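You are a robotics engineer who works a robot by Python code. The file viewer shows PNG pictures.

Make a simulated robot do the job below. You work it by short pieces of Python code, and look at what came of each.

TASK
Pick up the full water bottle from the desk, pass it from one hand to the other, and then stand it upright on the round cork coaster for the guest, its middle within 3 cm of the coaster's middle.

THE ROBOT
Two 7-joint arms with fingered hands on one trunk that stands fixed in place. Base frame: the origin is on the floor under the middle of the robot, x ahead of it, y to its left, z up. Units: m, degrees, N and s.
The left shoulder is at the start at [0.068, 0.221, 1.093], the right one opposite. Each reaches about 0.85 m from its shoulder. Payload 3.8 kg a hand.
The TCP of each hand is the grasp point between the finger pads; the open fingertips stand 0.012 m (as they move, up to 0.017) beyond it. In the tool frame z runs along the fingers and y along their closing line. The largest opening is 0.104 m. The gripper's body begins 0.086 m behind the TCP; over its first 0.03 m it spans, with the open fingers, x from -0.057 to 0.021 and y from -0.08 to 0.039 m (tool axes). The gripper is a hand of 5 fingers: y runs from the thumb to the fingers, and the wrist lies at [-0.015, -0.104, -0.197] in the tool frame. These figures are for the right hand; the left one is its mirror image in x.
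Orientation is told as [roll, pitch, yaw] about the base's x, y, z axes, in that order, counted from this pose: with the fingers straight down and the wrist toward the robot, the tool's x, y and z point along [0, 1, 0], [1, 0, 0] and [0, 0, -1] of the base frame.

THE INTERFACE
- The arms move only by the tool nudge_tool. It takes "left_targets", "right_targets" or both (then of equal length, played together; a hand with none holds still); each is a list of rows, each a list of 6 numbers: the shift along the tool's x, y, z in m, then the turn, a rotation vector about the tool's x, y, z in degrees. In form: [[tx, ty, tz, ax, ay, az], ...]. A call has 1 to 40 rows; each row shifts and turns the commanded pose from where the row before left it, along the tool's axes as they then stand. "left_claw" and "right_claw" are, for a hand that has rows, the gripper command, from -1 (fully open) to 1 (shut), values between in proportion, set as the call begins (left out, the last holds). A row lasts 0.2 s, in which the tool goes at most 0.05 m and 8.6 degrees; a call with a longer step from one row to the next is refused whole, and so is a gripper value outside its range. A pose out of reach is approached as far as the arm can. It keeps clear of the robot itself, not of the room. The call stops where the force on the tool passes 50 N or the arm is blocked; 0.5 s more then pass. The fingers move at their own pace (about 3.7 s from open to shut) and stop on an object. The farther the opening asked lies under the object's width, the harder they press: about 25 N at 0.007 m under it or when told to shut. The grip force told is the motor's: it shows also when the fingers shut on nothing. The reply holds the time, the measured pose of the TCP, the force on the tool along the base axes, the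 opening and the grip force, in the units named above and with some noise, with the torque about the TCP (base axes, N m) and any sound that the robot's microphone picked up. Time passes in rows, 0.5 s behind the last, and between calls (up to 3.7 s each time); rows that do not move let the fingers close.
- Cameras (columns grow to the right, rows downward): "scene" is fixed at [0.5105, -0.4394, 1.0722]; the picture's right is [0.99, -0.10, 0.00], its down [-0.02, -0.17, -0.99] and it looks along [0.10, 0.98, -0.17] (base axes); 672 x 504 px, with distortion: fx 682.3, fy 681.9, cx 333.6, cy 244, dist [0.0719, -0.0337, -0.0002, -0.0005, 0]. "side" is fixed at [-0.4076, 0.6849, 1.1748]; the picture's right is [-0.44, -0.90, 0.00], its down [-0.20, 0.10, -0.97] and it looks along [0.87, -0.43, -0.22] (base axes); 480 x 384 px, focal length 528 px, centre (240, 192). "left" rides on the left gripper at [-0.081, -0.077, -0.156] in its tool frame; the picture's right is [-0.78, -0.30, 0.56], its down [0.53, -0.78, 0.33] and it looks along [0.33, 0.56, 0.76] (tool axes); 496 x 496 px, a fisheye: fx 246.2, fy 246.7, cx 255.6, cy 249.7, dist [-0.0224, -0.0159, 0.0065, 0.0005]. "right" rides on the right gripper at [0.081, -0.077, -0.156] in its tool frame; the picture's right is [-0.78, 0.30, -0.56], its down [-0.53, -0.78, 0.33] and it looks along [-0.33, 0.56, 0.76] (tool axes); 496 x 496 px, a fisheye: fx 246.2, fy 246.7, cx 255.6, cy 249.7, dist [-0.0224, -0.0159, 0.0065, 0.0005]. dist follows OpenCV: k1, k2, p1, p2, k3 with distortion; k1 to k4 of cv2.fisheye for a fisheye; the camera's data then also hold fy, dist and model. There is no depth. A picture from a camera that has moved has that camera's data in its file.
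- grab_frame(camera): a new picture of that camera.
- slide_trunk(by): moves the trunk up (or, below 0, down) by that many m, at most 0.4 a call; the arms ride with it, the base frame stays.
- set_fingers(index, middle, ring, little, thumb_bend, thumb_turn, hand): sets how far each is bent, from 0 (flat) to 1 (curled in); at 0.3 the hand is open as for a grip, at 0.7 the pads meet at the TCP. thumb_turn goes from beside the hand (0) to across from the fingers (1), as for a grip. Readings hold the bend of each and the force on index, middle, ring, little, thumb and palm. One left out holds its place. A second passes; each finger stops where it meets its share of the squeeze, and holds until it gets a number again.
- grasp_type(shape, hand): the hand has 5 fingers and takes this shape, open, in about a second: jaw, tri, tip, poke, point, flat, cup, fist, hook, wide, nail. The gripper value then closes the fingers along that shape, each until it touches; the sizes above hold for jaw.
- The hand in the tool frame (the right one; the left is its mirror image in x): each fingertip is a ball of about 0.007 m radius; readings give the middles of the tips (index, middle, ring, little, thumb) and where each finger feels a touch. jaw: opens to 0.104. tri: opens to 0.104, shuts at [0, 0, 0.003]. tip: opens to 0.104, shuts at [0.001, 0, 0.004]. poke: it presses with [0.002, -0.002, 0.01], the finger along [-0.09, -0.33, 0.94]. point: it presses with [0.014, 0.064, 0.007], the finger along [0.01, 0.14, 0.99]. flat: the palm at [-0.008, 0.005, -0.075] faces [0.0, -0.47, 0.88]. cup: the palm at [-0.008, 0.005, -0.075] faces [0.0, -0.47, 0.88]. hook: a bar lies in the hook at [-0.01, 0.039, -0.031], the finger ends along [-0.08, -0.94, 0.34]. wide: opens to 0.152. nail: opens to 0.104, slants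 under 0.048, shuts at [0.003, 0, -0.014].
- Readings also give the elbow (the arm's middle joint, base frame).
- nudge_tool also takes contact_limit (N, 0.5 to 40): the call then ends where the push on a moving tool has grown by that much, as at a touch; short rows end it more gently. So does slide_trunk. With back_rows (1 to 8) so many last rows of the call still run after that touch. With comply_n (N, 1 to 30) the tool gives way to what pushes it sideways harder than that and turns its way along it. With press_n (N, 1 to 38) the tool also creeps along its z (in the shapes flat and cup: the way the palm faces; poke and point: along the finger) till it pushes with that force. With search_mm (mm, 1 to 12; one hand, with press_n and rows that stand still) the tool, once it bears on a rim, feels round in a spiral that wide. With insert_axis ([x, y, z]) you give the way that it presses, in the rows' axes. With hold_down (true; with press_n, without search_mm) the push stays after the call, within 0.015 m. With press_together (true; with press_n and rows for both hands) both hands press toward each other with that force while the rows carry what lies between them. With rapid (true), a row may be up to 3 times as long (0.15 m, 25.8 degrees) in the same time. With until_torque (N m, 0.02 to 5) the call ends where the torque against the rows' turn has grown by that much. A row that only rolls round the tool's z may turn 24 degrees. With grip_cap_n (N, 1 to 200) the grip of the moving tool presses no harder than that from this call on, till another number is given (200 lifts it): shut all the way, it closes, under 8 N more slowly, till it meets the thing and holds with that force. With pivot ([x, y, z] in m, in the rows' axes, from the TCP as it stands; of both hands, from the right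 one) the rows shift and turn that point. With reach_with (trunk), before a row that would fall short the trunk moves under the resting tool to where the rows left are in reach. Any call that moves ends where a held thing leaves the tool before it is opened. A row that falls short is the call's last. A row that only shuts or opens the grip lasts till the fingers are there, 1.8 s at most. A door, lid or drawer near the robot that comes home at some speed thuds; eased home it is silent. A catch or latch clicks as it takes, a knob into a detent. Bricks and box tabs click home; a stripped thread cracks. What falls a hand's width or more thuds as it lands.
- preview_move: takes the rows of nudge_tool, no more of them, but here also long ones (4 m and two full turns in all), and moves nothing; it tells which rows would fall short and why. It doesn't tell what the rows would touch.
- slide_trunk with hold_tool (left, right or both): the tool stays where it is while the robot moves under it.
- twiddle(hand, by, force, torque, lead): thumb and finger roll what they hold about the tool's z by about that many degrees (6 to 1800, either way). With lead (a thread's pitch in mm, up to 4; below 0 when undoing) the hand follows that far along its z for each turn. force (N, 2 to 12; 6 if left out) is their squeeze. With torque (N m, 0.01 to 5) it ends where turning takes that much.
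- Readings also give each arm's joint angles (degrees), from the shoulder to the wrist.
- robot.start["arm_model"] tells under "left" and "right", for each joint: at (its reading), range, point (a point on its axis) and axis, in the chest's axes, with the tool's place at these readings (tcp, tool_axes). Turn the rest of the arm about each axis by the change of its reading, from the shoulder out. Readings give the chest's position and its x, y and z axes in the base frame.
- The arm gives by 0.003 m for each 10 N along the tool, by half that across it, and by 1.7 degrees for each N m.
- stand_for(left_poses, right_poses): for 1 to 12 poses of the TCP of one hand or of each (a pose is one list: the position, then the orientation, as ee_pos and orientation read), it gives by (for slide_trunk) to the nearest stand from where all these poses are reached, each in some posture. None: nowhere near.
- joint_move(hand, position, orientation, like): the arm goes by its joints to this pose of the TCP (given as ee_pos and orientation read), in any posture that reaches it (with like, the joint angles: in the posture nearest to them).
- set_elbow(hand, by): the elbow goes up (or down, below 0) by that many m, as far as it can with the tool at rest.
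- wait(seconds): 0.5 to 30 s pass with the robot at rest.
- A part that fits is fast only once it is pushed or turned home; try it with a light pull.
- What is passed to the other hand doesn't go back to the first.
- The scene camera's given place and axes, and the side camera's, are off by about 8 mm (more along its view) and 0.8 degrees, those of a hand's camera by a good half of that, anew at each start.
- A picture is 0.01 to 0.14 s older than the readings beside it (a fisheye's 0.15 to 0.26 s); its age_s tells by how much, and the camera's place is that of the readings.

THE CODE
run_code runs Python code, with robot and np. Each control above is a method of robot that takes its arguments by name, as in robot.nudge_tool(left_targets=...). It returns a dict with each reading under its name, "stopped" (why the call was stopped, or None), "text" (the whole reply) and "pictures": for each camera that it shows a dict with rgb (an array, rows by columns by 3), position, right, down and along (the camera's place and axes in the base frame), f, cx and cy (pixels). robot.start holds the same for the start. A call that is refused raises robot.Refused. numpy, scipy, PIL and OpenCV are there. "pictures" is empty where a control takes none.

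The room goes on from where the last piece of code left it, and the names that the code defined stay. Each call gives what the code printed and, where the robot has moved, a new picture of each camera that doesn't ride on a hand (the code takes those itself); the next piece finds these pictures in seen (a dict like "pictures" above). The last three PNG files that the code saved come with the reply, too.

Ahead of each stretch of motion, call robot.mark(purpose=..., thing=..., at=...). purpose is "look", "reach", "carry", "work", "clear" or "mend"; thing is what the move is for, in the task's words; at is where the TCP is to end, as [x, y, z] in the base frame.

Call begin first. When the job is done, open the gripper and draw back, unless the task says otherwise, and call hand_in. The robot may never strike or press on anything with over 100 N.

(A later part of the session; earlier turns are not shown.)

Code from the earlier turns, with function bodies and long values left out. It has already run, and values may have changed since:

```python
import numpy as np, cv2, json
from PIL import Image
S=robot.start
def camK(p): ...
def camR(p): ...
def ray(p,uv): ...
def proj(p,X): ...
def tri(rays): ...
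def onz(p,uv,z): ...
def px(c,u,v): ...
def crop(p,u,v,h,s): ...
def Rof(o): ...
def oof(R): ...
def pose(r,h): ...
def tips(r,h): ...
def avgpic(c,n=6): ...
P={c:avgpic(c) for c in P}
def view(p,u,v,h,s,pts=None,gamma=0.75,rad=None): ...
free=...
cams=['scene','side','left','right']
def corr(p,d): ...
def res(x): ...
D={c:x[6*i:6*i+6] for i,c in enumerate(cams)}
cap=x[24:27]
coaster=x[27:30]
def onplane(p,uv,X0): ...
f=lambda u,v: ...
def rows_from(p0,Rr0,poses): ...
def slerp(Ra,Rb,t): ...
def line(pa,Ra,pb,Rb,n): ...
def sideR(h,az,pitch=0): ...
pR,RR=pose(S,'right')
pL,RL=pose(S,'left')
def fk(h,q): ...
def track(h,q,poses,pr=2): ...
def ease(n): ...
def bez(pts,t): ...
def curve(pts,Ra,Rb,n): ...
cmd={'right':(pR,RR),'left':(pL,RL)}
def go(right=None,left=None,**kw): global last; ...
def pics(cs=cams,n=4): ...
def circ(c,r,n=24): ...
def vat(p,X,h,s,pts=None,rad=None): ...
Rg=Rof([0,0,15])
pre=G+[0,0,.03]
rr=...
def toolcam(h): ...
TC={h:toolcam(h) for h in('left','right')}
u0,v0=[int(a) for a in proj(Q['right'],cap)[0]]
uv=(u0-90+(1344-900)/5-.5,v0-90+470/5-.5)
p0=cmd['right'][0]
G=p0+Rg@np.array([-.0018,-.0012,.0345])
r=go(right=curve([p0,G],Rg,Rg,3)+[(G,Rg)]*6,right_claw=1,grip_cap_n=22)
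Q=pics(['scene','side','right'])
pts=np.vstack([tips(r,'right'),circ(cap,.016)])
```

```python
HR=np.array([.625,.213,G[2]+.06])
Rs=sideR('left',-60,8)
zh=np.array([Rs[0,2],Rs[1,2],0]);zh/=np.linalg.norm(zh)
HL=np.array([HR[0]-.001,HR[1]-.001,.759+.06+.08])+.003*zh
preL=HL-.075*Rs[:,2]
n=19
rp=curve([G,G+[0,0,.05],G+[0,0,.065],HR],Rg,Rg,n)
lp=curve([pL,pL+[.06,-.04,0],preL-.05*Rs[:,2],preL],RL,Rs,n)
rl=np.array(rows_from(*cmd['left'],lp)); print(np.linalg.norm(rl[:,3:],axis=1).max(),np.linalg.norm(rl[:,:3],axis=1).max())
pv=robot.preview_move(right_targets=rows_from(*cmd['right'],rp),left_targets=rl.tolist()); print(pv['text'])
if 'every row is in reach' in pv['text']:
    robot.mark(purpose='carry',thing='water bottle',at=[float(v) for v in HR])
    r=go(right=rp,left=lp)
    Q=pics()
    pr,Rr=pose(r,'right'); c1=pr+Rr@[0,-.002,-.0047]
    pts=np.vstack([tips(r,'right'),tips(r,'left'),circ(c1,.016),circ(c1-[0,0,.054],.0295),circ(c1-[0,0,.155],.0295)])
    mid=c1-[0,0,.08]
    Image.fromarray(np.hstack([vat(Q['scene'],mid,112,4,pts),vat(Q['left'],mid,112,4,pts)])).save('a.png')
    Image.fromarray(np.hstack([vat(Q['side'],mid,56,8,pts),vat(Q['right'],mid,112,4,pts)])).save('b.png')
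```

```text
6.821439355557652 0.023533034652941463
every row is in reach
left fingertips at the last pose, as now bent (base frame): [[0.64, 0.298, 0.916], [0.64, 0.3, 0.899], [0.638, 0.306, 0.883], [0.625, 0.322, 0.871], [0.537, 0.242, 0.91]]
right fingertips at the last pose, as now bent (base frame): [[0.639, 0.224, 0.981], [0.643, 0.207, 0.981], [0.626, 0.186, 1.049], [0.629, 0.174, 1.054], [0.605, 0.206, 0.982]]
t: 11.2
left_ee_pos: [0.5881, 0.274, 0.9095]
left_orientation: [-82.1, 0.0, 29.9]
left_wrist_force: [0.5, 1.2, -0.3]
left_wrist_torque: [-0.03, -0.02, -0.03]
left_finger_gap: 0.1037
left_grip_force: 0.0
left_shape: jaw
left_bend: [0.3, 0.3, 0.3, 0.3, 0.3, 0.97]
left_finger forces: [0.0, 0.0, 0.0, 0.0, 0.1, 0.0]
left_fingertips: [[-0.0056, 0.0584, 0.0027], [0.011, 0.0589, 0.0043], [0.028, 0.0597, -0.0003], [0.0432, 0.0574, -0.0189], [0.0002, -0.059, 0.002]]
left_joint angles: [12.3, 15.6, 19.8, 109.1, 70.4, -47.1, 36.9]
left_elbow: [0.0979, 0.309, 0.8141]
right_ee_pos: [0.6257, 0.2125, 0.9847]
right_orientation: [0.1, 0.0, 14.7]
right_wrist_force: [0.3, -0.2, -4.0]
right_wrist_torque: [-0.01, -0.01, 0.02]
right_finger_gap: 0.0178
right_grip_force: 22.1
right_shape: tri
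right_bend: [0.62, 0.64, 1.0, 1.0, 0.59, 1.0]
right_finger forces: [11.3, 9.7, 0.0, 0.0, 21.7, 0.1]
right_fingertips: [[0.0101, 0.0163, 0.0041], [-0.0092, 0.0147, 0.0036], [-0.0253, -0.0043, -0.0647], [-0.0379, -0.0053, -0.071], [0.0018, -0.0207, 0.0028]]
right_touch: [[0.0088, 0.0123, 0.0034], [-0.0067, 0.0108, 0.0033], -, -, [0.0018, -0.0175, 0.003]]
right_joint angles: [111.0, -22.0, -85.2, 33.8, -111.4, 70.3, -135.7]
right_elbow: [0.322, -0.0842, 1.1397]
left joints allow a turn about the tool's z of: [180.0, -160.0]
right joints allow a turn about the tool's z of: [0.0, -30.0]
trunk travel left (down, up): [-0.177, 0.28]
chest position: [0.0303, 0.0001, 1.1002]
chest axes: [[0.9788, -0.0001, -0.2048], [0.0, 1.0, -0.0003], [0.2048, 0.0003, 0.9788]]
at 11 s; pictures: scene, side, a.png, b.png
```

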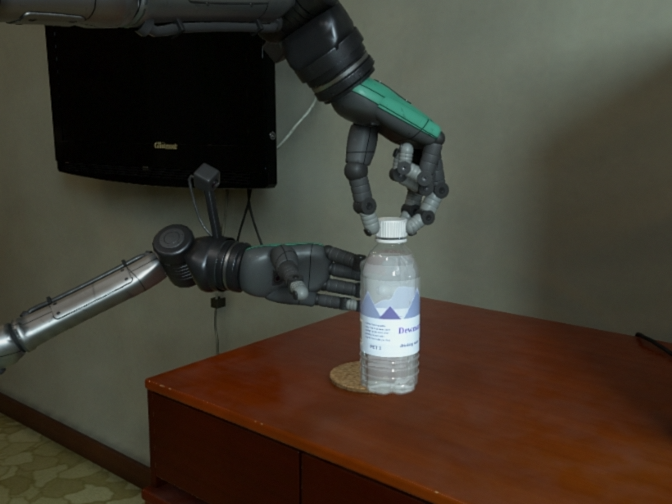

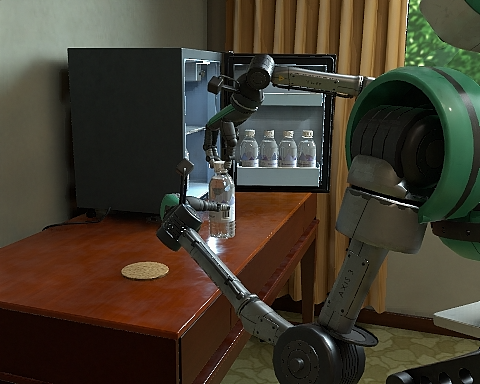

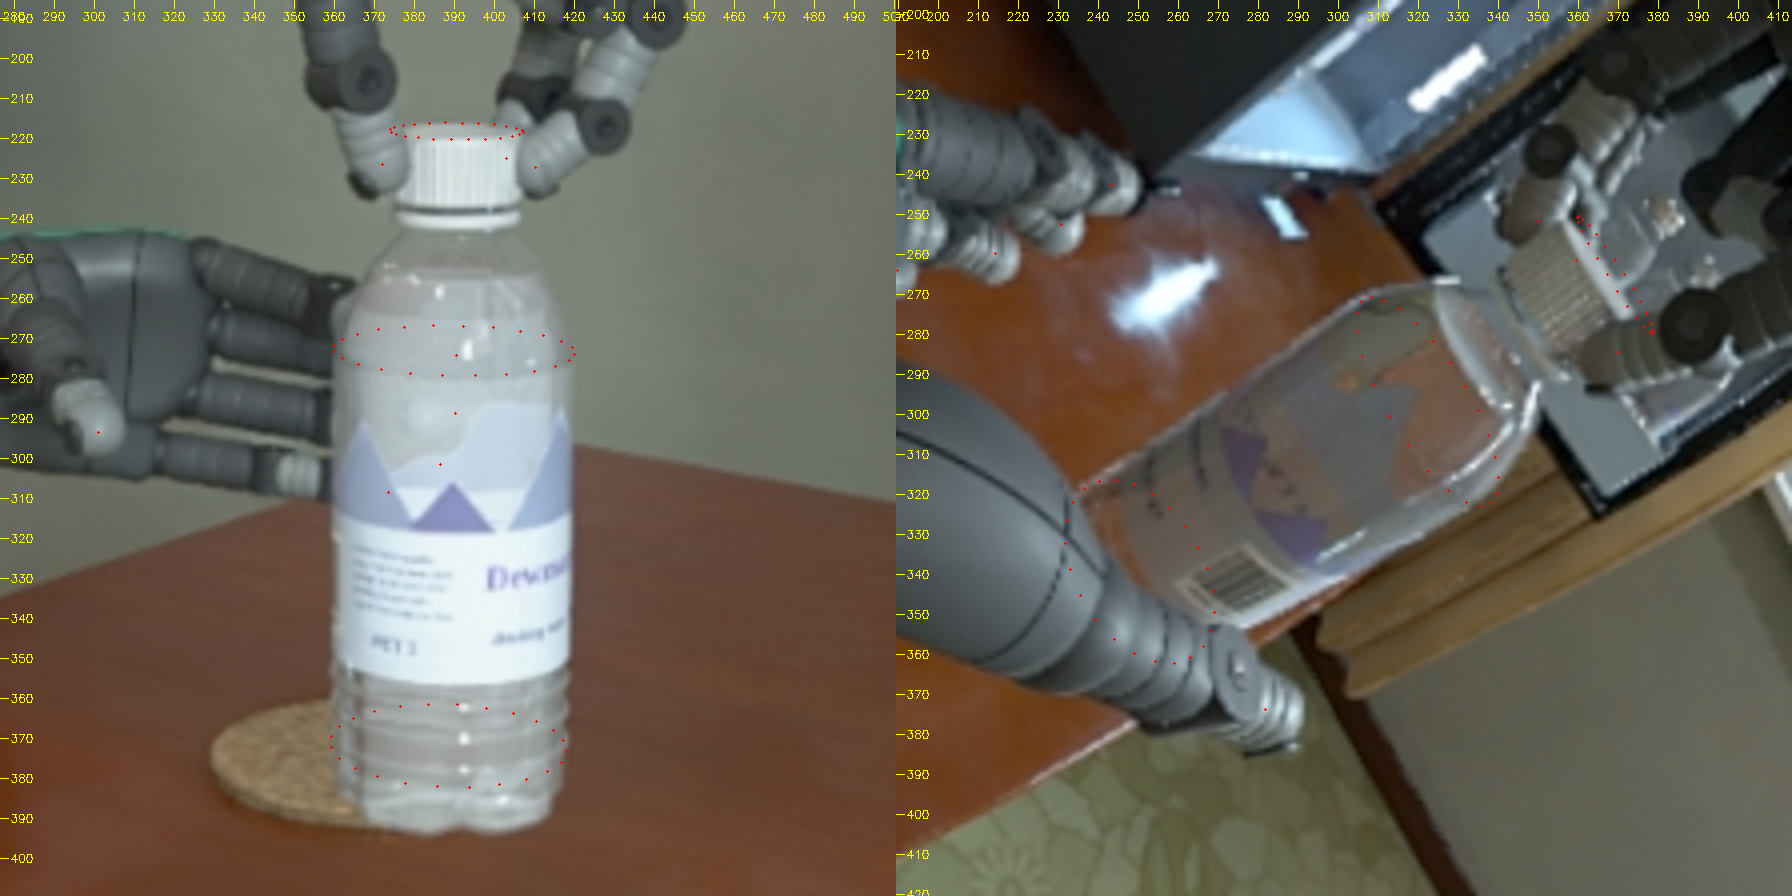

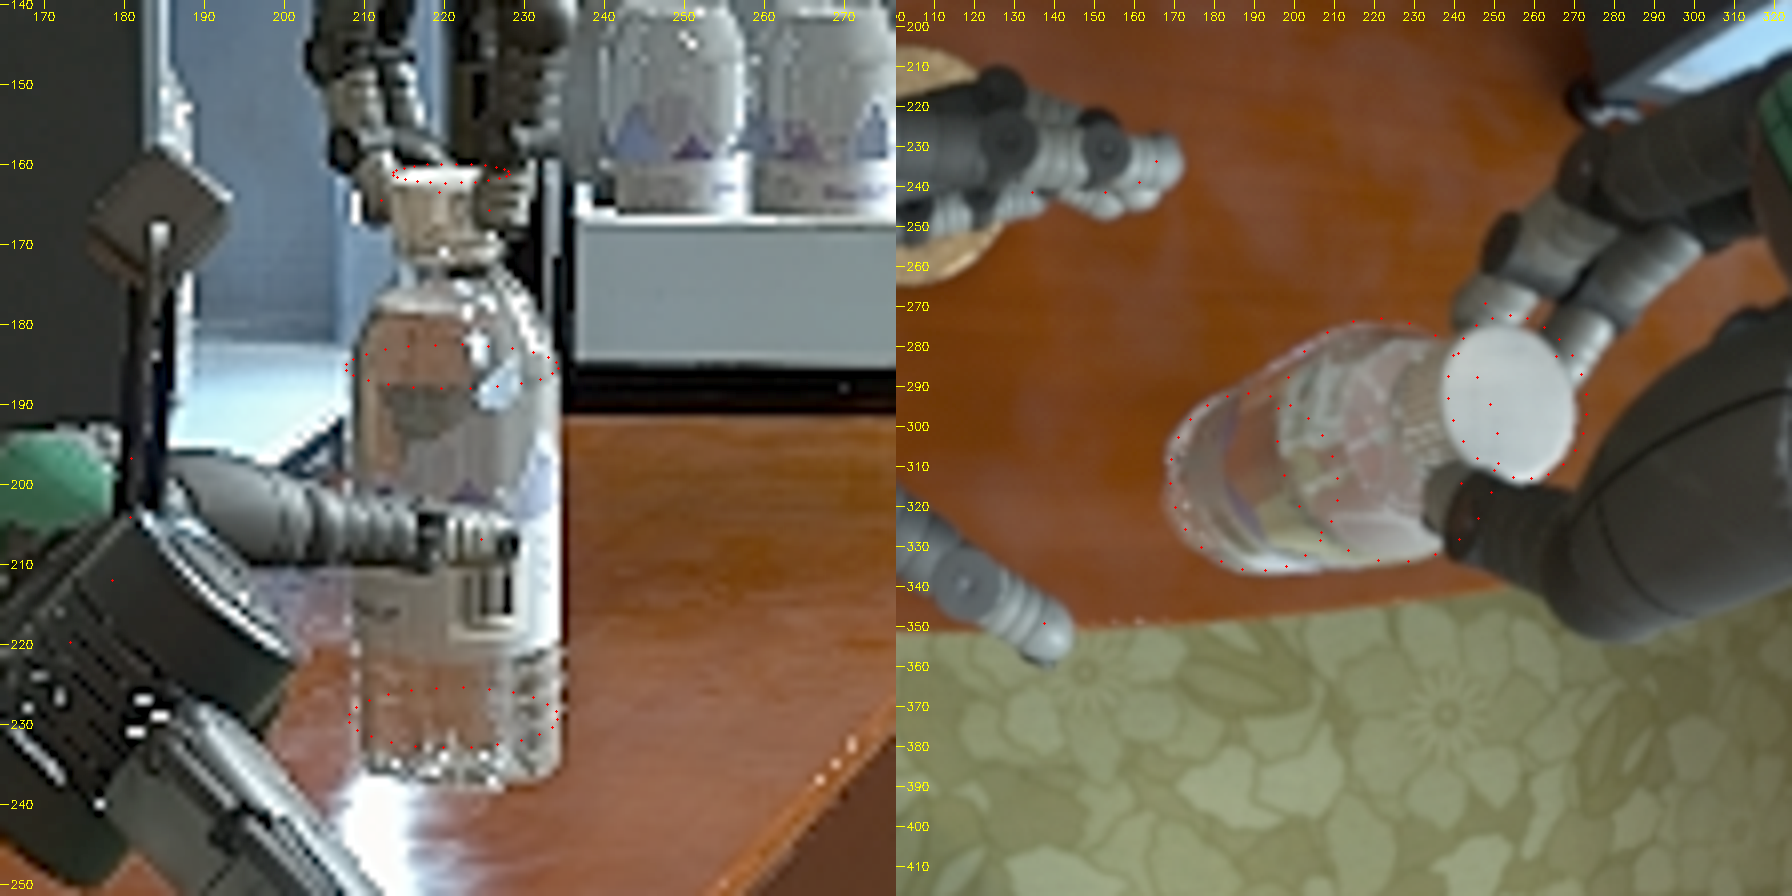

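```python
robot.mark(purpose='reach',thing='water bottle',at=[float(v) for v in HL])
r=go(left=curve([preL,HL],Rs,Rs,5),left_claw=-0.5,grip_cap_n=20)
if not r['stopped']:
    r=go(left=[(HL,Rs)]*5,left_claw=1,grip_cap_n=20)
Q=pics()
pr,Rr=pose(r,'right'); c1=pr+Rr@[0,-.002,-.0047]
pts=np.vstack([tips(r,'right'),tips(r,'left'),circ(c1,.016),circ(c1-[0,0,.054],.0295),circ(c1-[0,0,.155],.0295)])
mid=c1-[0,0,.08]
Image.fromarray(np.hstack([vat(Q['scene'],mid,112,4,pts),vat(Q['left'],mid,112,4,pts)])).save('a.png')
Image.fromarray(np.hstack([vat(Q['side'],mid,56,8,pts),vat(Q['right'],mid,112,4,pts)])).save('b.png')
```

```text
t: 12.6
left_ee_pos: [0.6253, 0.209, 0.9005]
left_orientation: [-82.1, 0.0, 29.8]
left_wrist_force: [-0.2, 0.5, 0.8]
left_wrist_torque: [-0.02, 0.0, -0.04]
left_finger_gap: 0.0772
left_grip_force: 0.1
left_shape: jaw
left_bend: [0.4, 0.4, 0.4, 0.4, 0.41, 0.99]
left_finger forces: [0.0, 0.0, 0.0, 0.0, 0.0, 0.0]
left_fingertips: [[-0.0061, 0.0452, 0.0036], [0.0111, 0.046, 0.0036], [0.0272, 0.0475, 0.0001], [0.043, 0.0475, -0.0143], [0.0001, -0.0457, 0.0024]]
left_joint angles: [16.9, 13.8, 8.7, 105.8, 60.3, -39.5, 42.9]
left_elbow: [0.1222, 0.2949, 0.8136]
right_ee_pos: [0.6256, 0.2125, 0.9845]
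right_orientation: [0.1, 0.0, 14.7]
right_wrist_force: [-0.2, -0.3, -2.8]
right_wrist_torque: [0.02, -0.01, -0.02]
right_finger_gap: 0.0186
right_grip_force: 21.9
right_shape: tri
right_bend: [0.62, 0.65, 1.0, 1.0, 0.59, 1.0]
right_finger forces: [14.1, 10.1, 0.1, 0.0, 22.4, 0.0]
right_fingertips: [[0.0074, 0.017, 0.0041], [-0.0094, 0.0152, 0.0037], [-0.0253, -0.0043, -0.0647], [-0.0379, -0.0053, -0.071], [0.0017, -0.0215, 0.0026]]
right_touch: [[0.0063, 0.0134, 0.004], [-0.0079, 0.0107, 0.0039], -, -, [0.0019, -0.0171, 0.0027]]
right_joint angles: [110.9, -22.0, -85.2, 33.8, -111.4, 70.3, -135.7]
right_elbow: [0.322, -0.0842, 1.1397]
left joints allow a turn about the tool's z of: [10.0, -150.0]
trunk travel left (down, up): [-0.177, 0.28]
chest position: [0.0302, 0.0001, 1.1005]
chest axes: [[0.9789, 0.0, -0.2044], [0.0, 1.0, -0.0003], [0.2044, 0.0003, 0.9789]]
t: 15.1
left_ee_pos: [0.6252, 0.2088, 0.9004]
left_orientation: [-82.1, -0.1, 29.8]
left_wrist_force: [-0.3, -1.6, 0.1]
left_mean force: [0.17, -0.1, -0.11]
left_wrist_torque: [0.03, -0.07, -0.01]
left_finger_gap: 0.046
left_grip_force: 20.3
left_shape: jaw
left_bend: [0.52, 0.51, 0.51, 0.45, 0.55, 1.0]
left_finger forces: [9.8, 5.5, 3.0, 0.0, 19.6, 0.1]
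left_fingertips: [[-0.0063, 0.03, 0.0041], [0.0113, 0.0325, 0.0041], [0.0278, 0.0323, -0.0007], [0.0433, 0.0409, -0.0126], [0.0001, -0.0336, 0.0035]]
left_touch: [[-0.0054, 0.0267, 0.0005], [0.0106, 0.0269, 0.0015], [0.0277, 0.0271, 0.0009], -, [-0.0008, -0.0278, 0.0025]]
left_joint angles: [16.9, 13.8, 8.6, 105.8, 60.4, -39.4, 42.7]
left_elbow: [0.1222, 0.2949, 0.8136]
right_ee_pos: [0.6256, 0.2124, 0.9847]
right_orientation: [0.1, 0.1, 14.8]
right_wrist_force: [-0.4, -0.4, -3.5]
right_mean force: [-0.19, 0.26, -3.38]
right_wrist_torque: [-0.01, 0.03, 0.0]
right_finger_gap: 0.0179
right_grip_force: 22.0
right_shape: tri
right_bend: [0.63, 0.64, 1.0, 1.0, 0.59, 1.0]
right_finger forces: [11.8, 11.1, 0.0, 0.0, 21.3, 0.0]
right_fingertips: [[0.0102, 0.0158, 0.0037], [-0.0072, 0.0153, 0.0044], [-0.0253, -0.0043, -0.0647], [-0.0379, -0.0053, -0.071], [0.0011, -0.0217, 0.0028]]
right_touch: [[0.0072, 0.0117, 0.0039], [-0.0057, 0.0102, 0.0045], -, -, [0.0003, -0.0172, 0.0026]]
right_joint angles: [110.9, -22.1, -85.1, 33.6, -111.3, 70.3, -135.8]
right_elbow: [0.322, -0.0842, 1.1397]
left joints allow a turn about the tool's z of: [10.0, -150.0]
trunk travel left (down, up): [-0.177, 0.28]
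chest position: [0.0302, 0.0001, 1.1005]
chest axes: [[0.9789, -0.0001, -0.2043], [0.0, 1.0, -0.0003], [0.2043, 0.0002, 0.9789]]
at 15 s; pictures: scene, side, a.png, b.png
```

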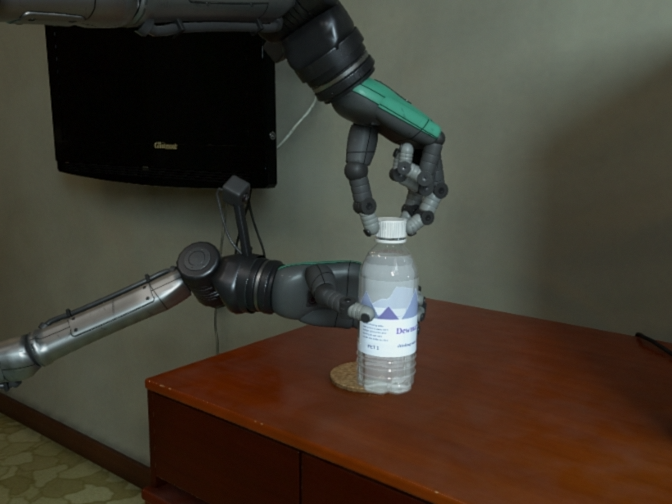

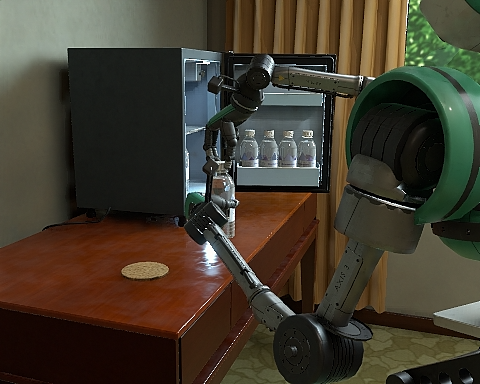

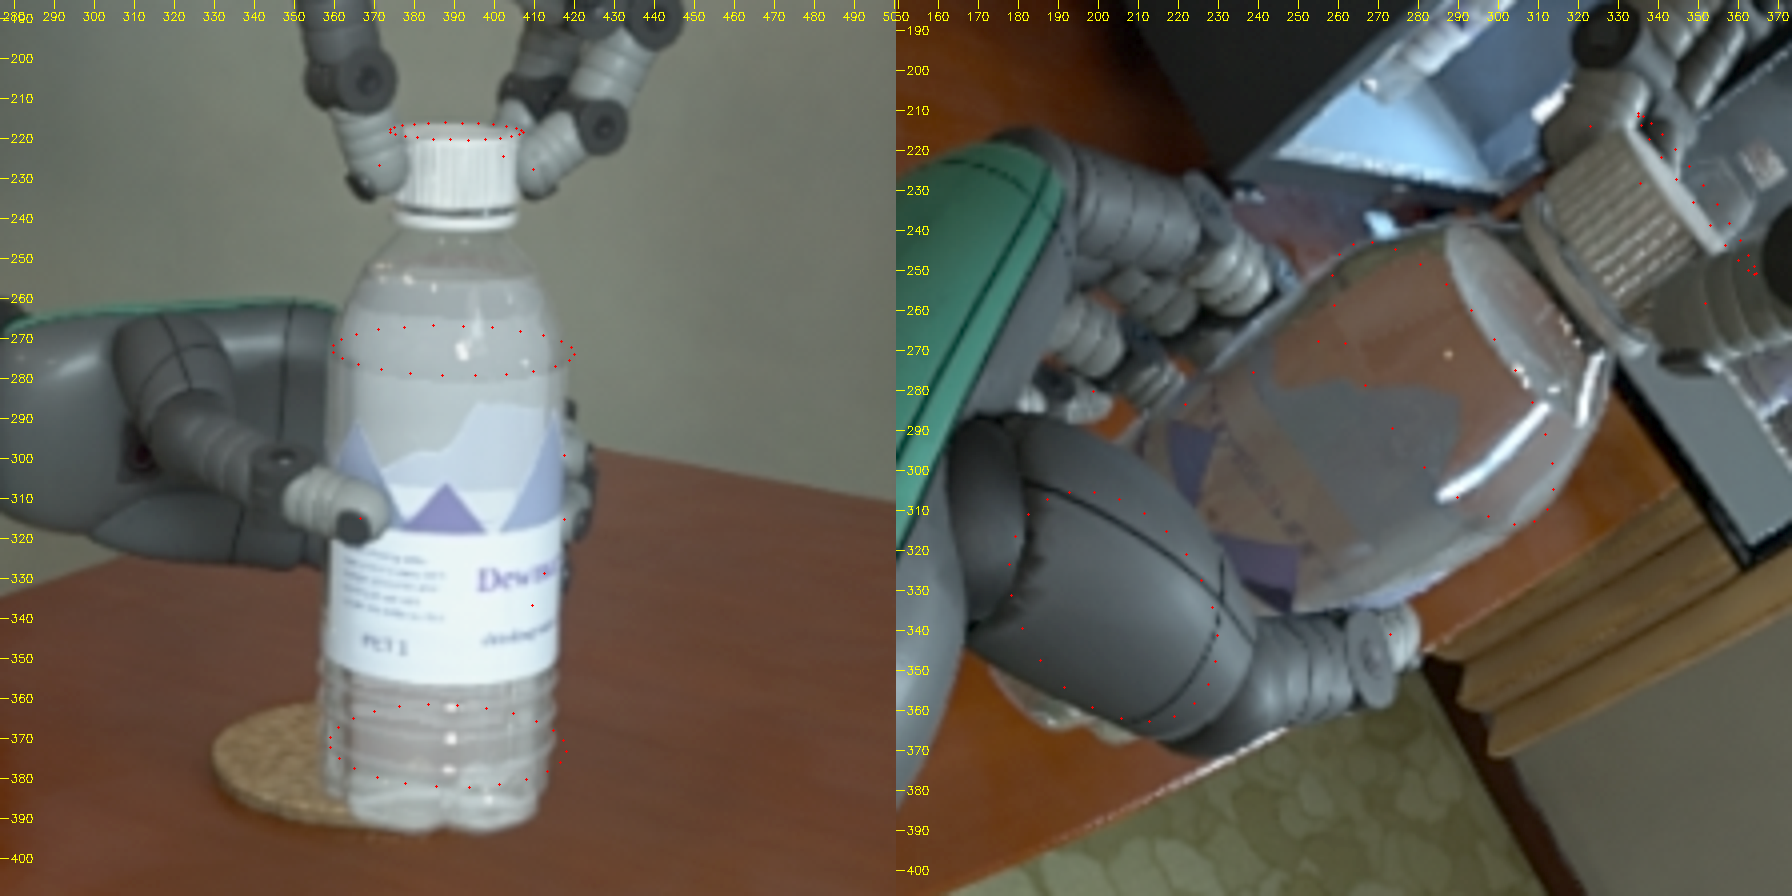

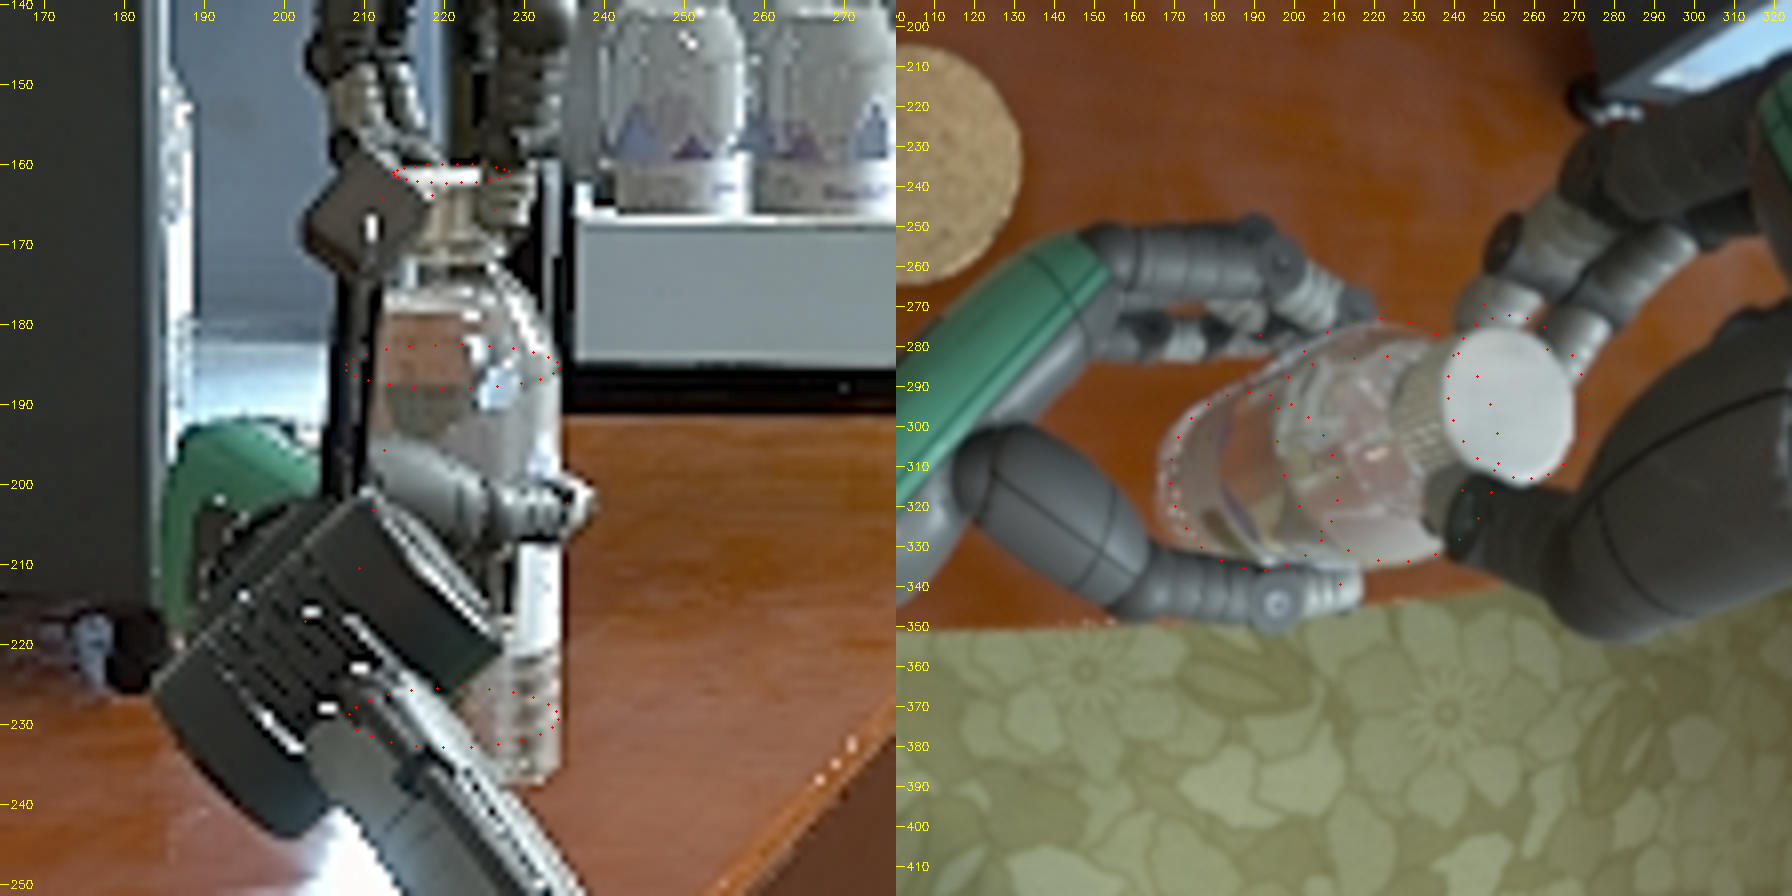

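```python
ER=np.array([.54,0.0,1.025])
rp=[(HR,Rg)]*5+curve([HR,HR+[-.003,-.005,.05],HR+[-.02,-.08,.05],ER],Rg,Rof([0,0,10]),10)
pv=robot.preview_move(right_targets=rows_from(*cmd['right'],rp)); print(pv['text'])
if 'every row is in reach' in pv['text']:
    robot.mark(purpose='clear',thing='water bottle',at=[float(v) for v in ER])
    r=go(right=rp,right_claw=-1)
    Q=pics()
    pts=np.vstack([tips(r,'left'),circ(c1,.016),circ(c1-[0,0,.054],.0295),circ(c1-[0,0,.155],.0295),circ(coaster,.05)])
    Image.fromarray(np.hstack([vat(Q['scene'],mid,112,4,pts),vat(Q['left'],mid,112,4,pts)])).save('a.png')
    Image.fromarray(np.hstack([vat(Q['side'],mid,112,4,pts),vat(Q['right'],mid,112,4,pts)])).save('b.png')
```

```text
every row is in reach
right fingertips at the last pose, as now bent (base frame): [[0.555, 0.011, 1.022], [0.557, -0.007, 1.022], [0.541, -0.027, 1.091], [0.542, -0.039, 1.097], [0.519, -0.004, 1.023]]
t: 19.9
left_ee_pos: [0.6244, 0.2087, 0.8997]
left_orientation: [-82.1, 0.0, 29.8]
left_wrist_force: [-0.2, -1.0, 0.6]
left_wrist_torque: [0.0, -0.02, 0.04]
left_finger_gap: 0.0458
left_grip_force: 20.2
left_shape: jaw
left_bend: [0.52, 0.51, 0.51, 0.45, 0.55, 1.0]
left_finger forces: [9.6, 5.8, 3.2, 0.1, 19.7, 0.0]
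left_fingertips: [[-0.0047, 0.031, 0.0038], [0.0113, 0.0325, 0.0041], [0.0278, 0.0323, -0.0007], [0.0433, 0.0409, -0.0126], [-0.0004, -0.0319, 0.0035]]
left_touch: [[-0.0046, 0.0268, 0.002], [0.0125, 0.0282, 0.002], [0.0279, 0.0271, 0.0009], -, [0.0013, -0.0281, 0.0019]]
left_joint angles: [16.8, 13.8, 8.6, 105.6, 60.5, -39.4, 42.7]
left_elbow: [0.1231, 0.2961, 0.8178]
right_ee_pos: [0.5397, -0.0004, 1.0248]
right_orientation: [0.2, -0.3, 10.1]
right_wrist_force: [-0.2, -0.3, -0.5]
right_wrist_torque: [0.02, 0.0, -0.03]
right_finger_gap: 0.103
right_grip_force: 0.1
right_shape: tri
right_bend: [0.31, 0.3, 0.95, 0.96, 0.3, 0.97]
right_finger forces: [0.1, 0.1, 0.0, 0.0, 0.1, 0.0]
right_fingertips: [[0.0088, 0.0574, 0.0039], [-0.0088, 0.0596, 0.0038], [-0.0247, -0.0068, -0.0556], [-0.0354, -0.0079, -0.0619], [0.001, -0.0589, 0.002]]
right_joint angles: [117.1, 29.5, -85.7, 102.5, -107.7, 81.8, -115.4]
right_elbow: [0.3271, -0.339, 1.1674]
right joints allow a turn about the tool's z of: [120.0, -40.0]
trunk travel left (down, up): [-0.177, 0.28]
chest position: [0.03, -0.0001, 1.1008]
chest axes: [[0.979, 0.0, -0.2038], [-0.0001, 1.0, 0.0], [0.2038, 0.0001, 0.979]]
at 20 s; pictures: scene, side, a.png, b.png
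```

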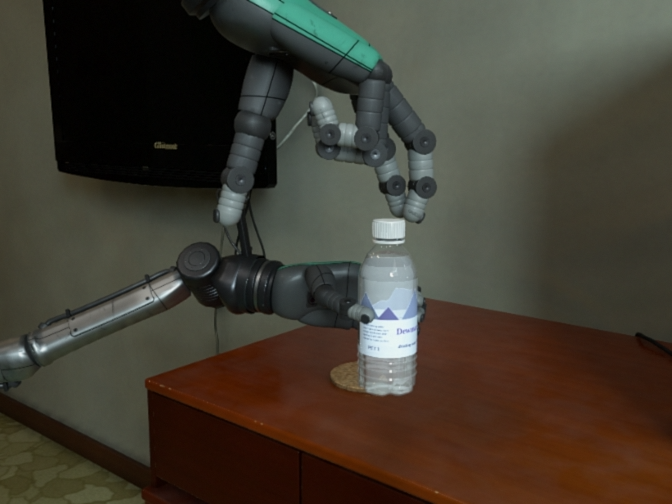

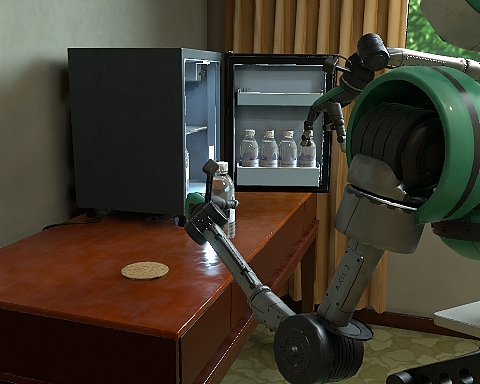

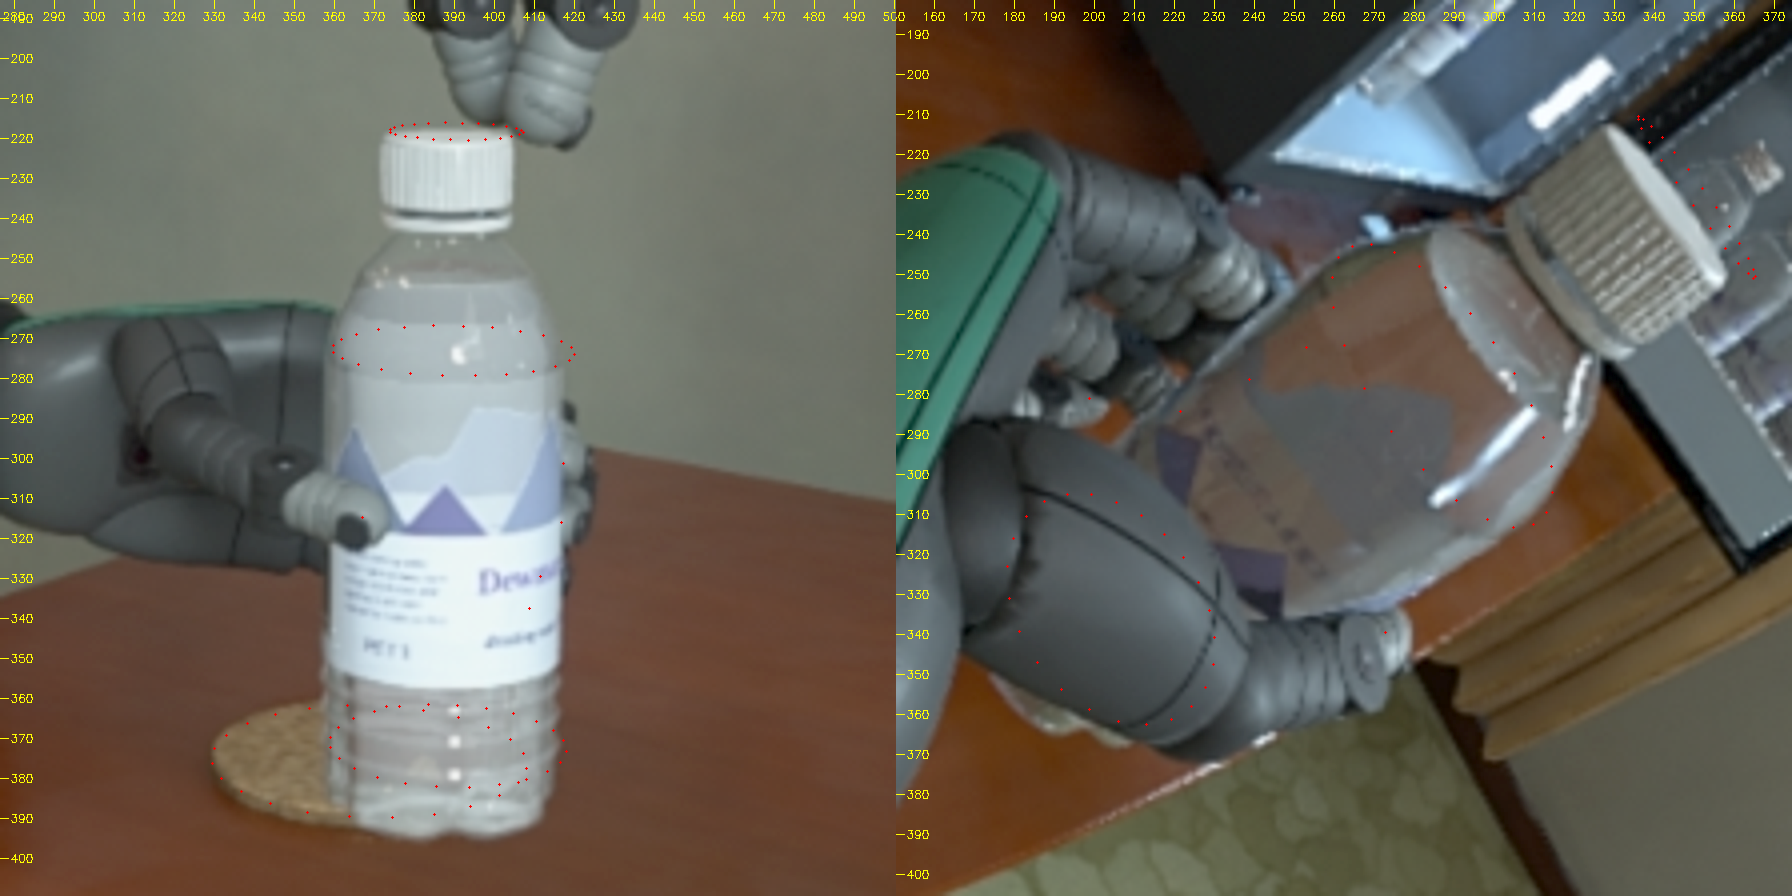

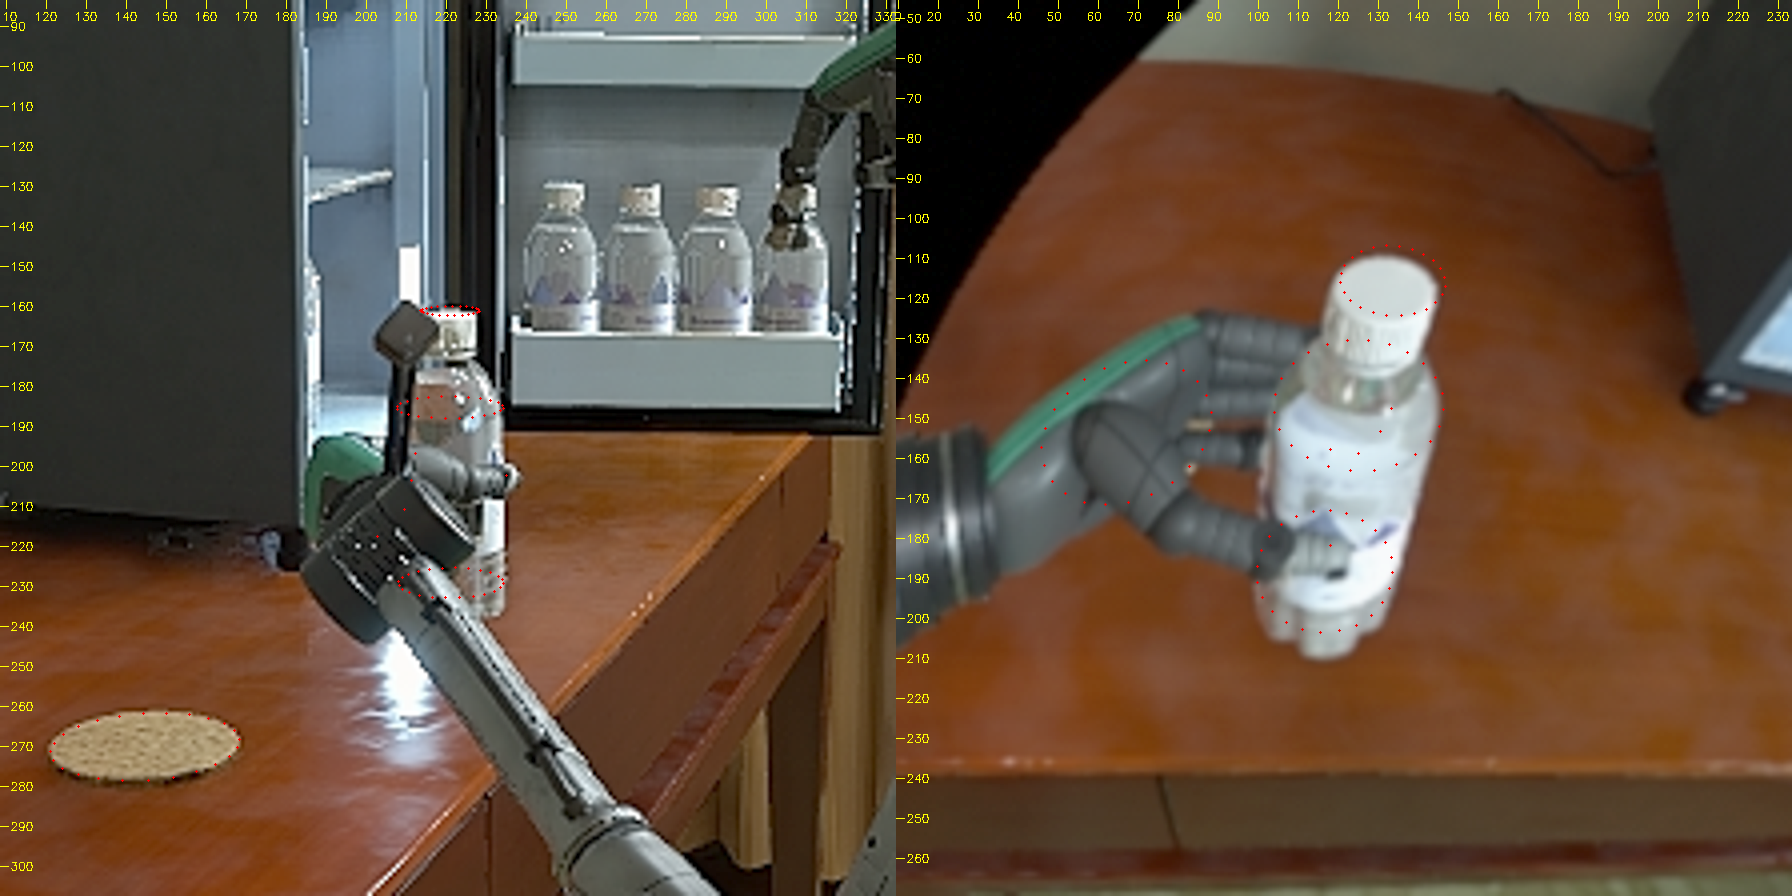

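```python
off=Rs.T@(np.array([.622,.212,.8175])-HL)
Rc=sideR('left',-47,8)
CL=coaster-Rc@off; print(off,CL)
above=CL+[0,0,.012]
lp=curve([HL,HL+[0,.08,0],above+[0,0,.04],above],Rs,Rc,11)
pv=robot.preview_move(left_targets=rows_from(*cmd['left'],lp+[(CL-[0,0,.006],Rc)])); print(pv['text'])
if 'every row is in reach' in pv['text']:
    robot.mark(purpose='carry',thing='water bottle',at=[float(v) for v in CL])
    r=go(left=lp)
    Q=pics()
    b=coaster+[0,0,.012]
    pts=np.vstack([tips(r,'left'),circ(b+[0,0,.171],.016),circ(b+[0,0,.117],.0295),circ(b+[0,0,.016],.0295),circ(coaster,.05)])
    mid=b+[0,0,.07]
    Image.fromarray(np.hstack([vat(Q['scene'],mid,90,5,pts),vat(Q['left'],mid,150,3,pts)])).save('a.png')
    Image.fromarray(np.hstack([vat(Q['side'],mid,75,6,pts),vat(Q['right'],mid,75,6,pts)])).save('b.png')
```

```text
[ 0.0813 -0.0017  0.0074] [0.6342 0.3875 0.8461]
every row is in reach
left fingertips at the last pose, as now bent (base frame): [[0.66, 0.404, 0.846], [0.659, 0.406, 0.83], [0.655, 0.411, 0.814], [0.652, 0.427, 0.8], [0.612, 0.362, 0.841]]
t: 23.0
left_ee_pos: [0.6342, 0.3861, 0.8583]
left_orientation: [-82.1, 0.1, 42.8]
left_wrist_force: [0.6, 0.2, -0.7]
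left_wrist_torque: [0.0, 0.04, -0.01]
left_finger_gap: 0.0467
left_grip_force: 20.1
left_shape: jaw
left_bend: [0.52, 0.51, 0.51, 0.45, 0.55, 1.0]
left_finger forces: [9.4, 6.2, 2.7, 0.0, 19.2, 0.0]
left_fingertips: [[-0.0065, 0.031, 0.0048], [0.0117, 0.0326, 0.0026], [0.026, 0.0331, 0.0002], [0.0433, 0.0409, -0.0126], [-0.0004, -0.0319, 0.0035]]
left_touch: [[-0.0062, 0.0266, 0.0022], [0.011, 0.0278, 0.0007], [0.0266, 0.0276, 0.0015], -, [-0.0002, -0.0272, 0.0024]]
left_joint angles: [17.4, 20.5, 22.0, 89.9, 77.2, -36.4, 27.0]
left_elbow: [0.1221, 0.3339, 0.8255]
right_ee_pos: [0.5402, -0.0005, 1.0252]
right_orientation: [0.1, 0.0, 10.1]
right_wrist_force: [0.9, -0.6, 0.0]
right_wrist_torque: [0.01, -0.01, 0.01]
right_finger_gap: 0.103
right_grip_force: 0.0
right_shape: tri
right_bend: [0.31, 0.3, 0.95, 0.96, 0.3, 0.97]
right_finger forces: [0.1, 0.0, 0.1, 0.1, 0.1, 0.0]
right_fingertips: [[0.0088, 0.0574, 0.0039], [-0.0088, 0.0596, 0.0038], [-0.0247, -0.0068, -0.0556], [-0.0354, -0.0079, -0.0619], [0.001, -0.0589, 0.002]]
right_joint angles: [117.1, 29.4, -85.7, 102.3, -107.5, 82.0, -115.5]
right_elbow: [0.3271, -0.339, 1.1674]
left joints allow a turn about the tool's z of: [80.0, -140.0]
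trunk travel left (down, up): [-0.177, 0.28]
chest position: [0.03, 0.0001, 1.1008]
chest axes: [[0.979, -0.0001, -0.2039], [0.0, 1.0, -0.0003], [0.2039, 0.0003, 0.979]]
at 23 s; pictures: scene, side, a.png, b.png
```

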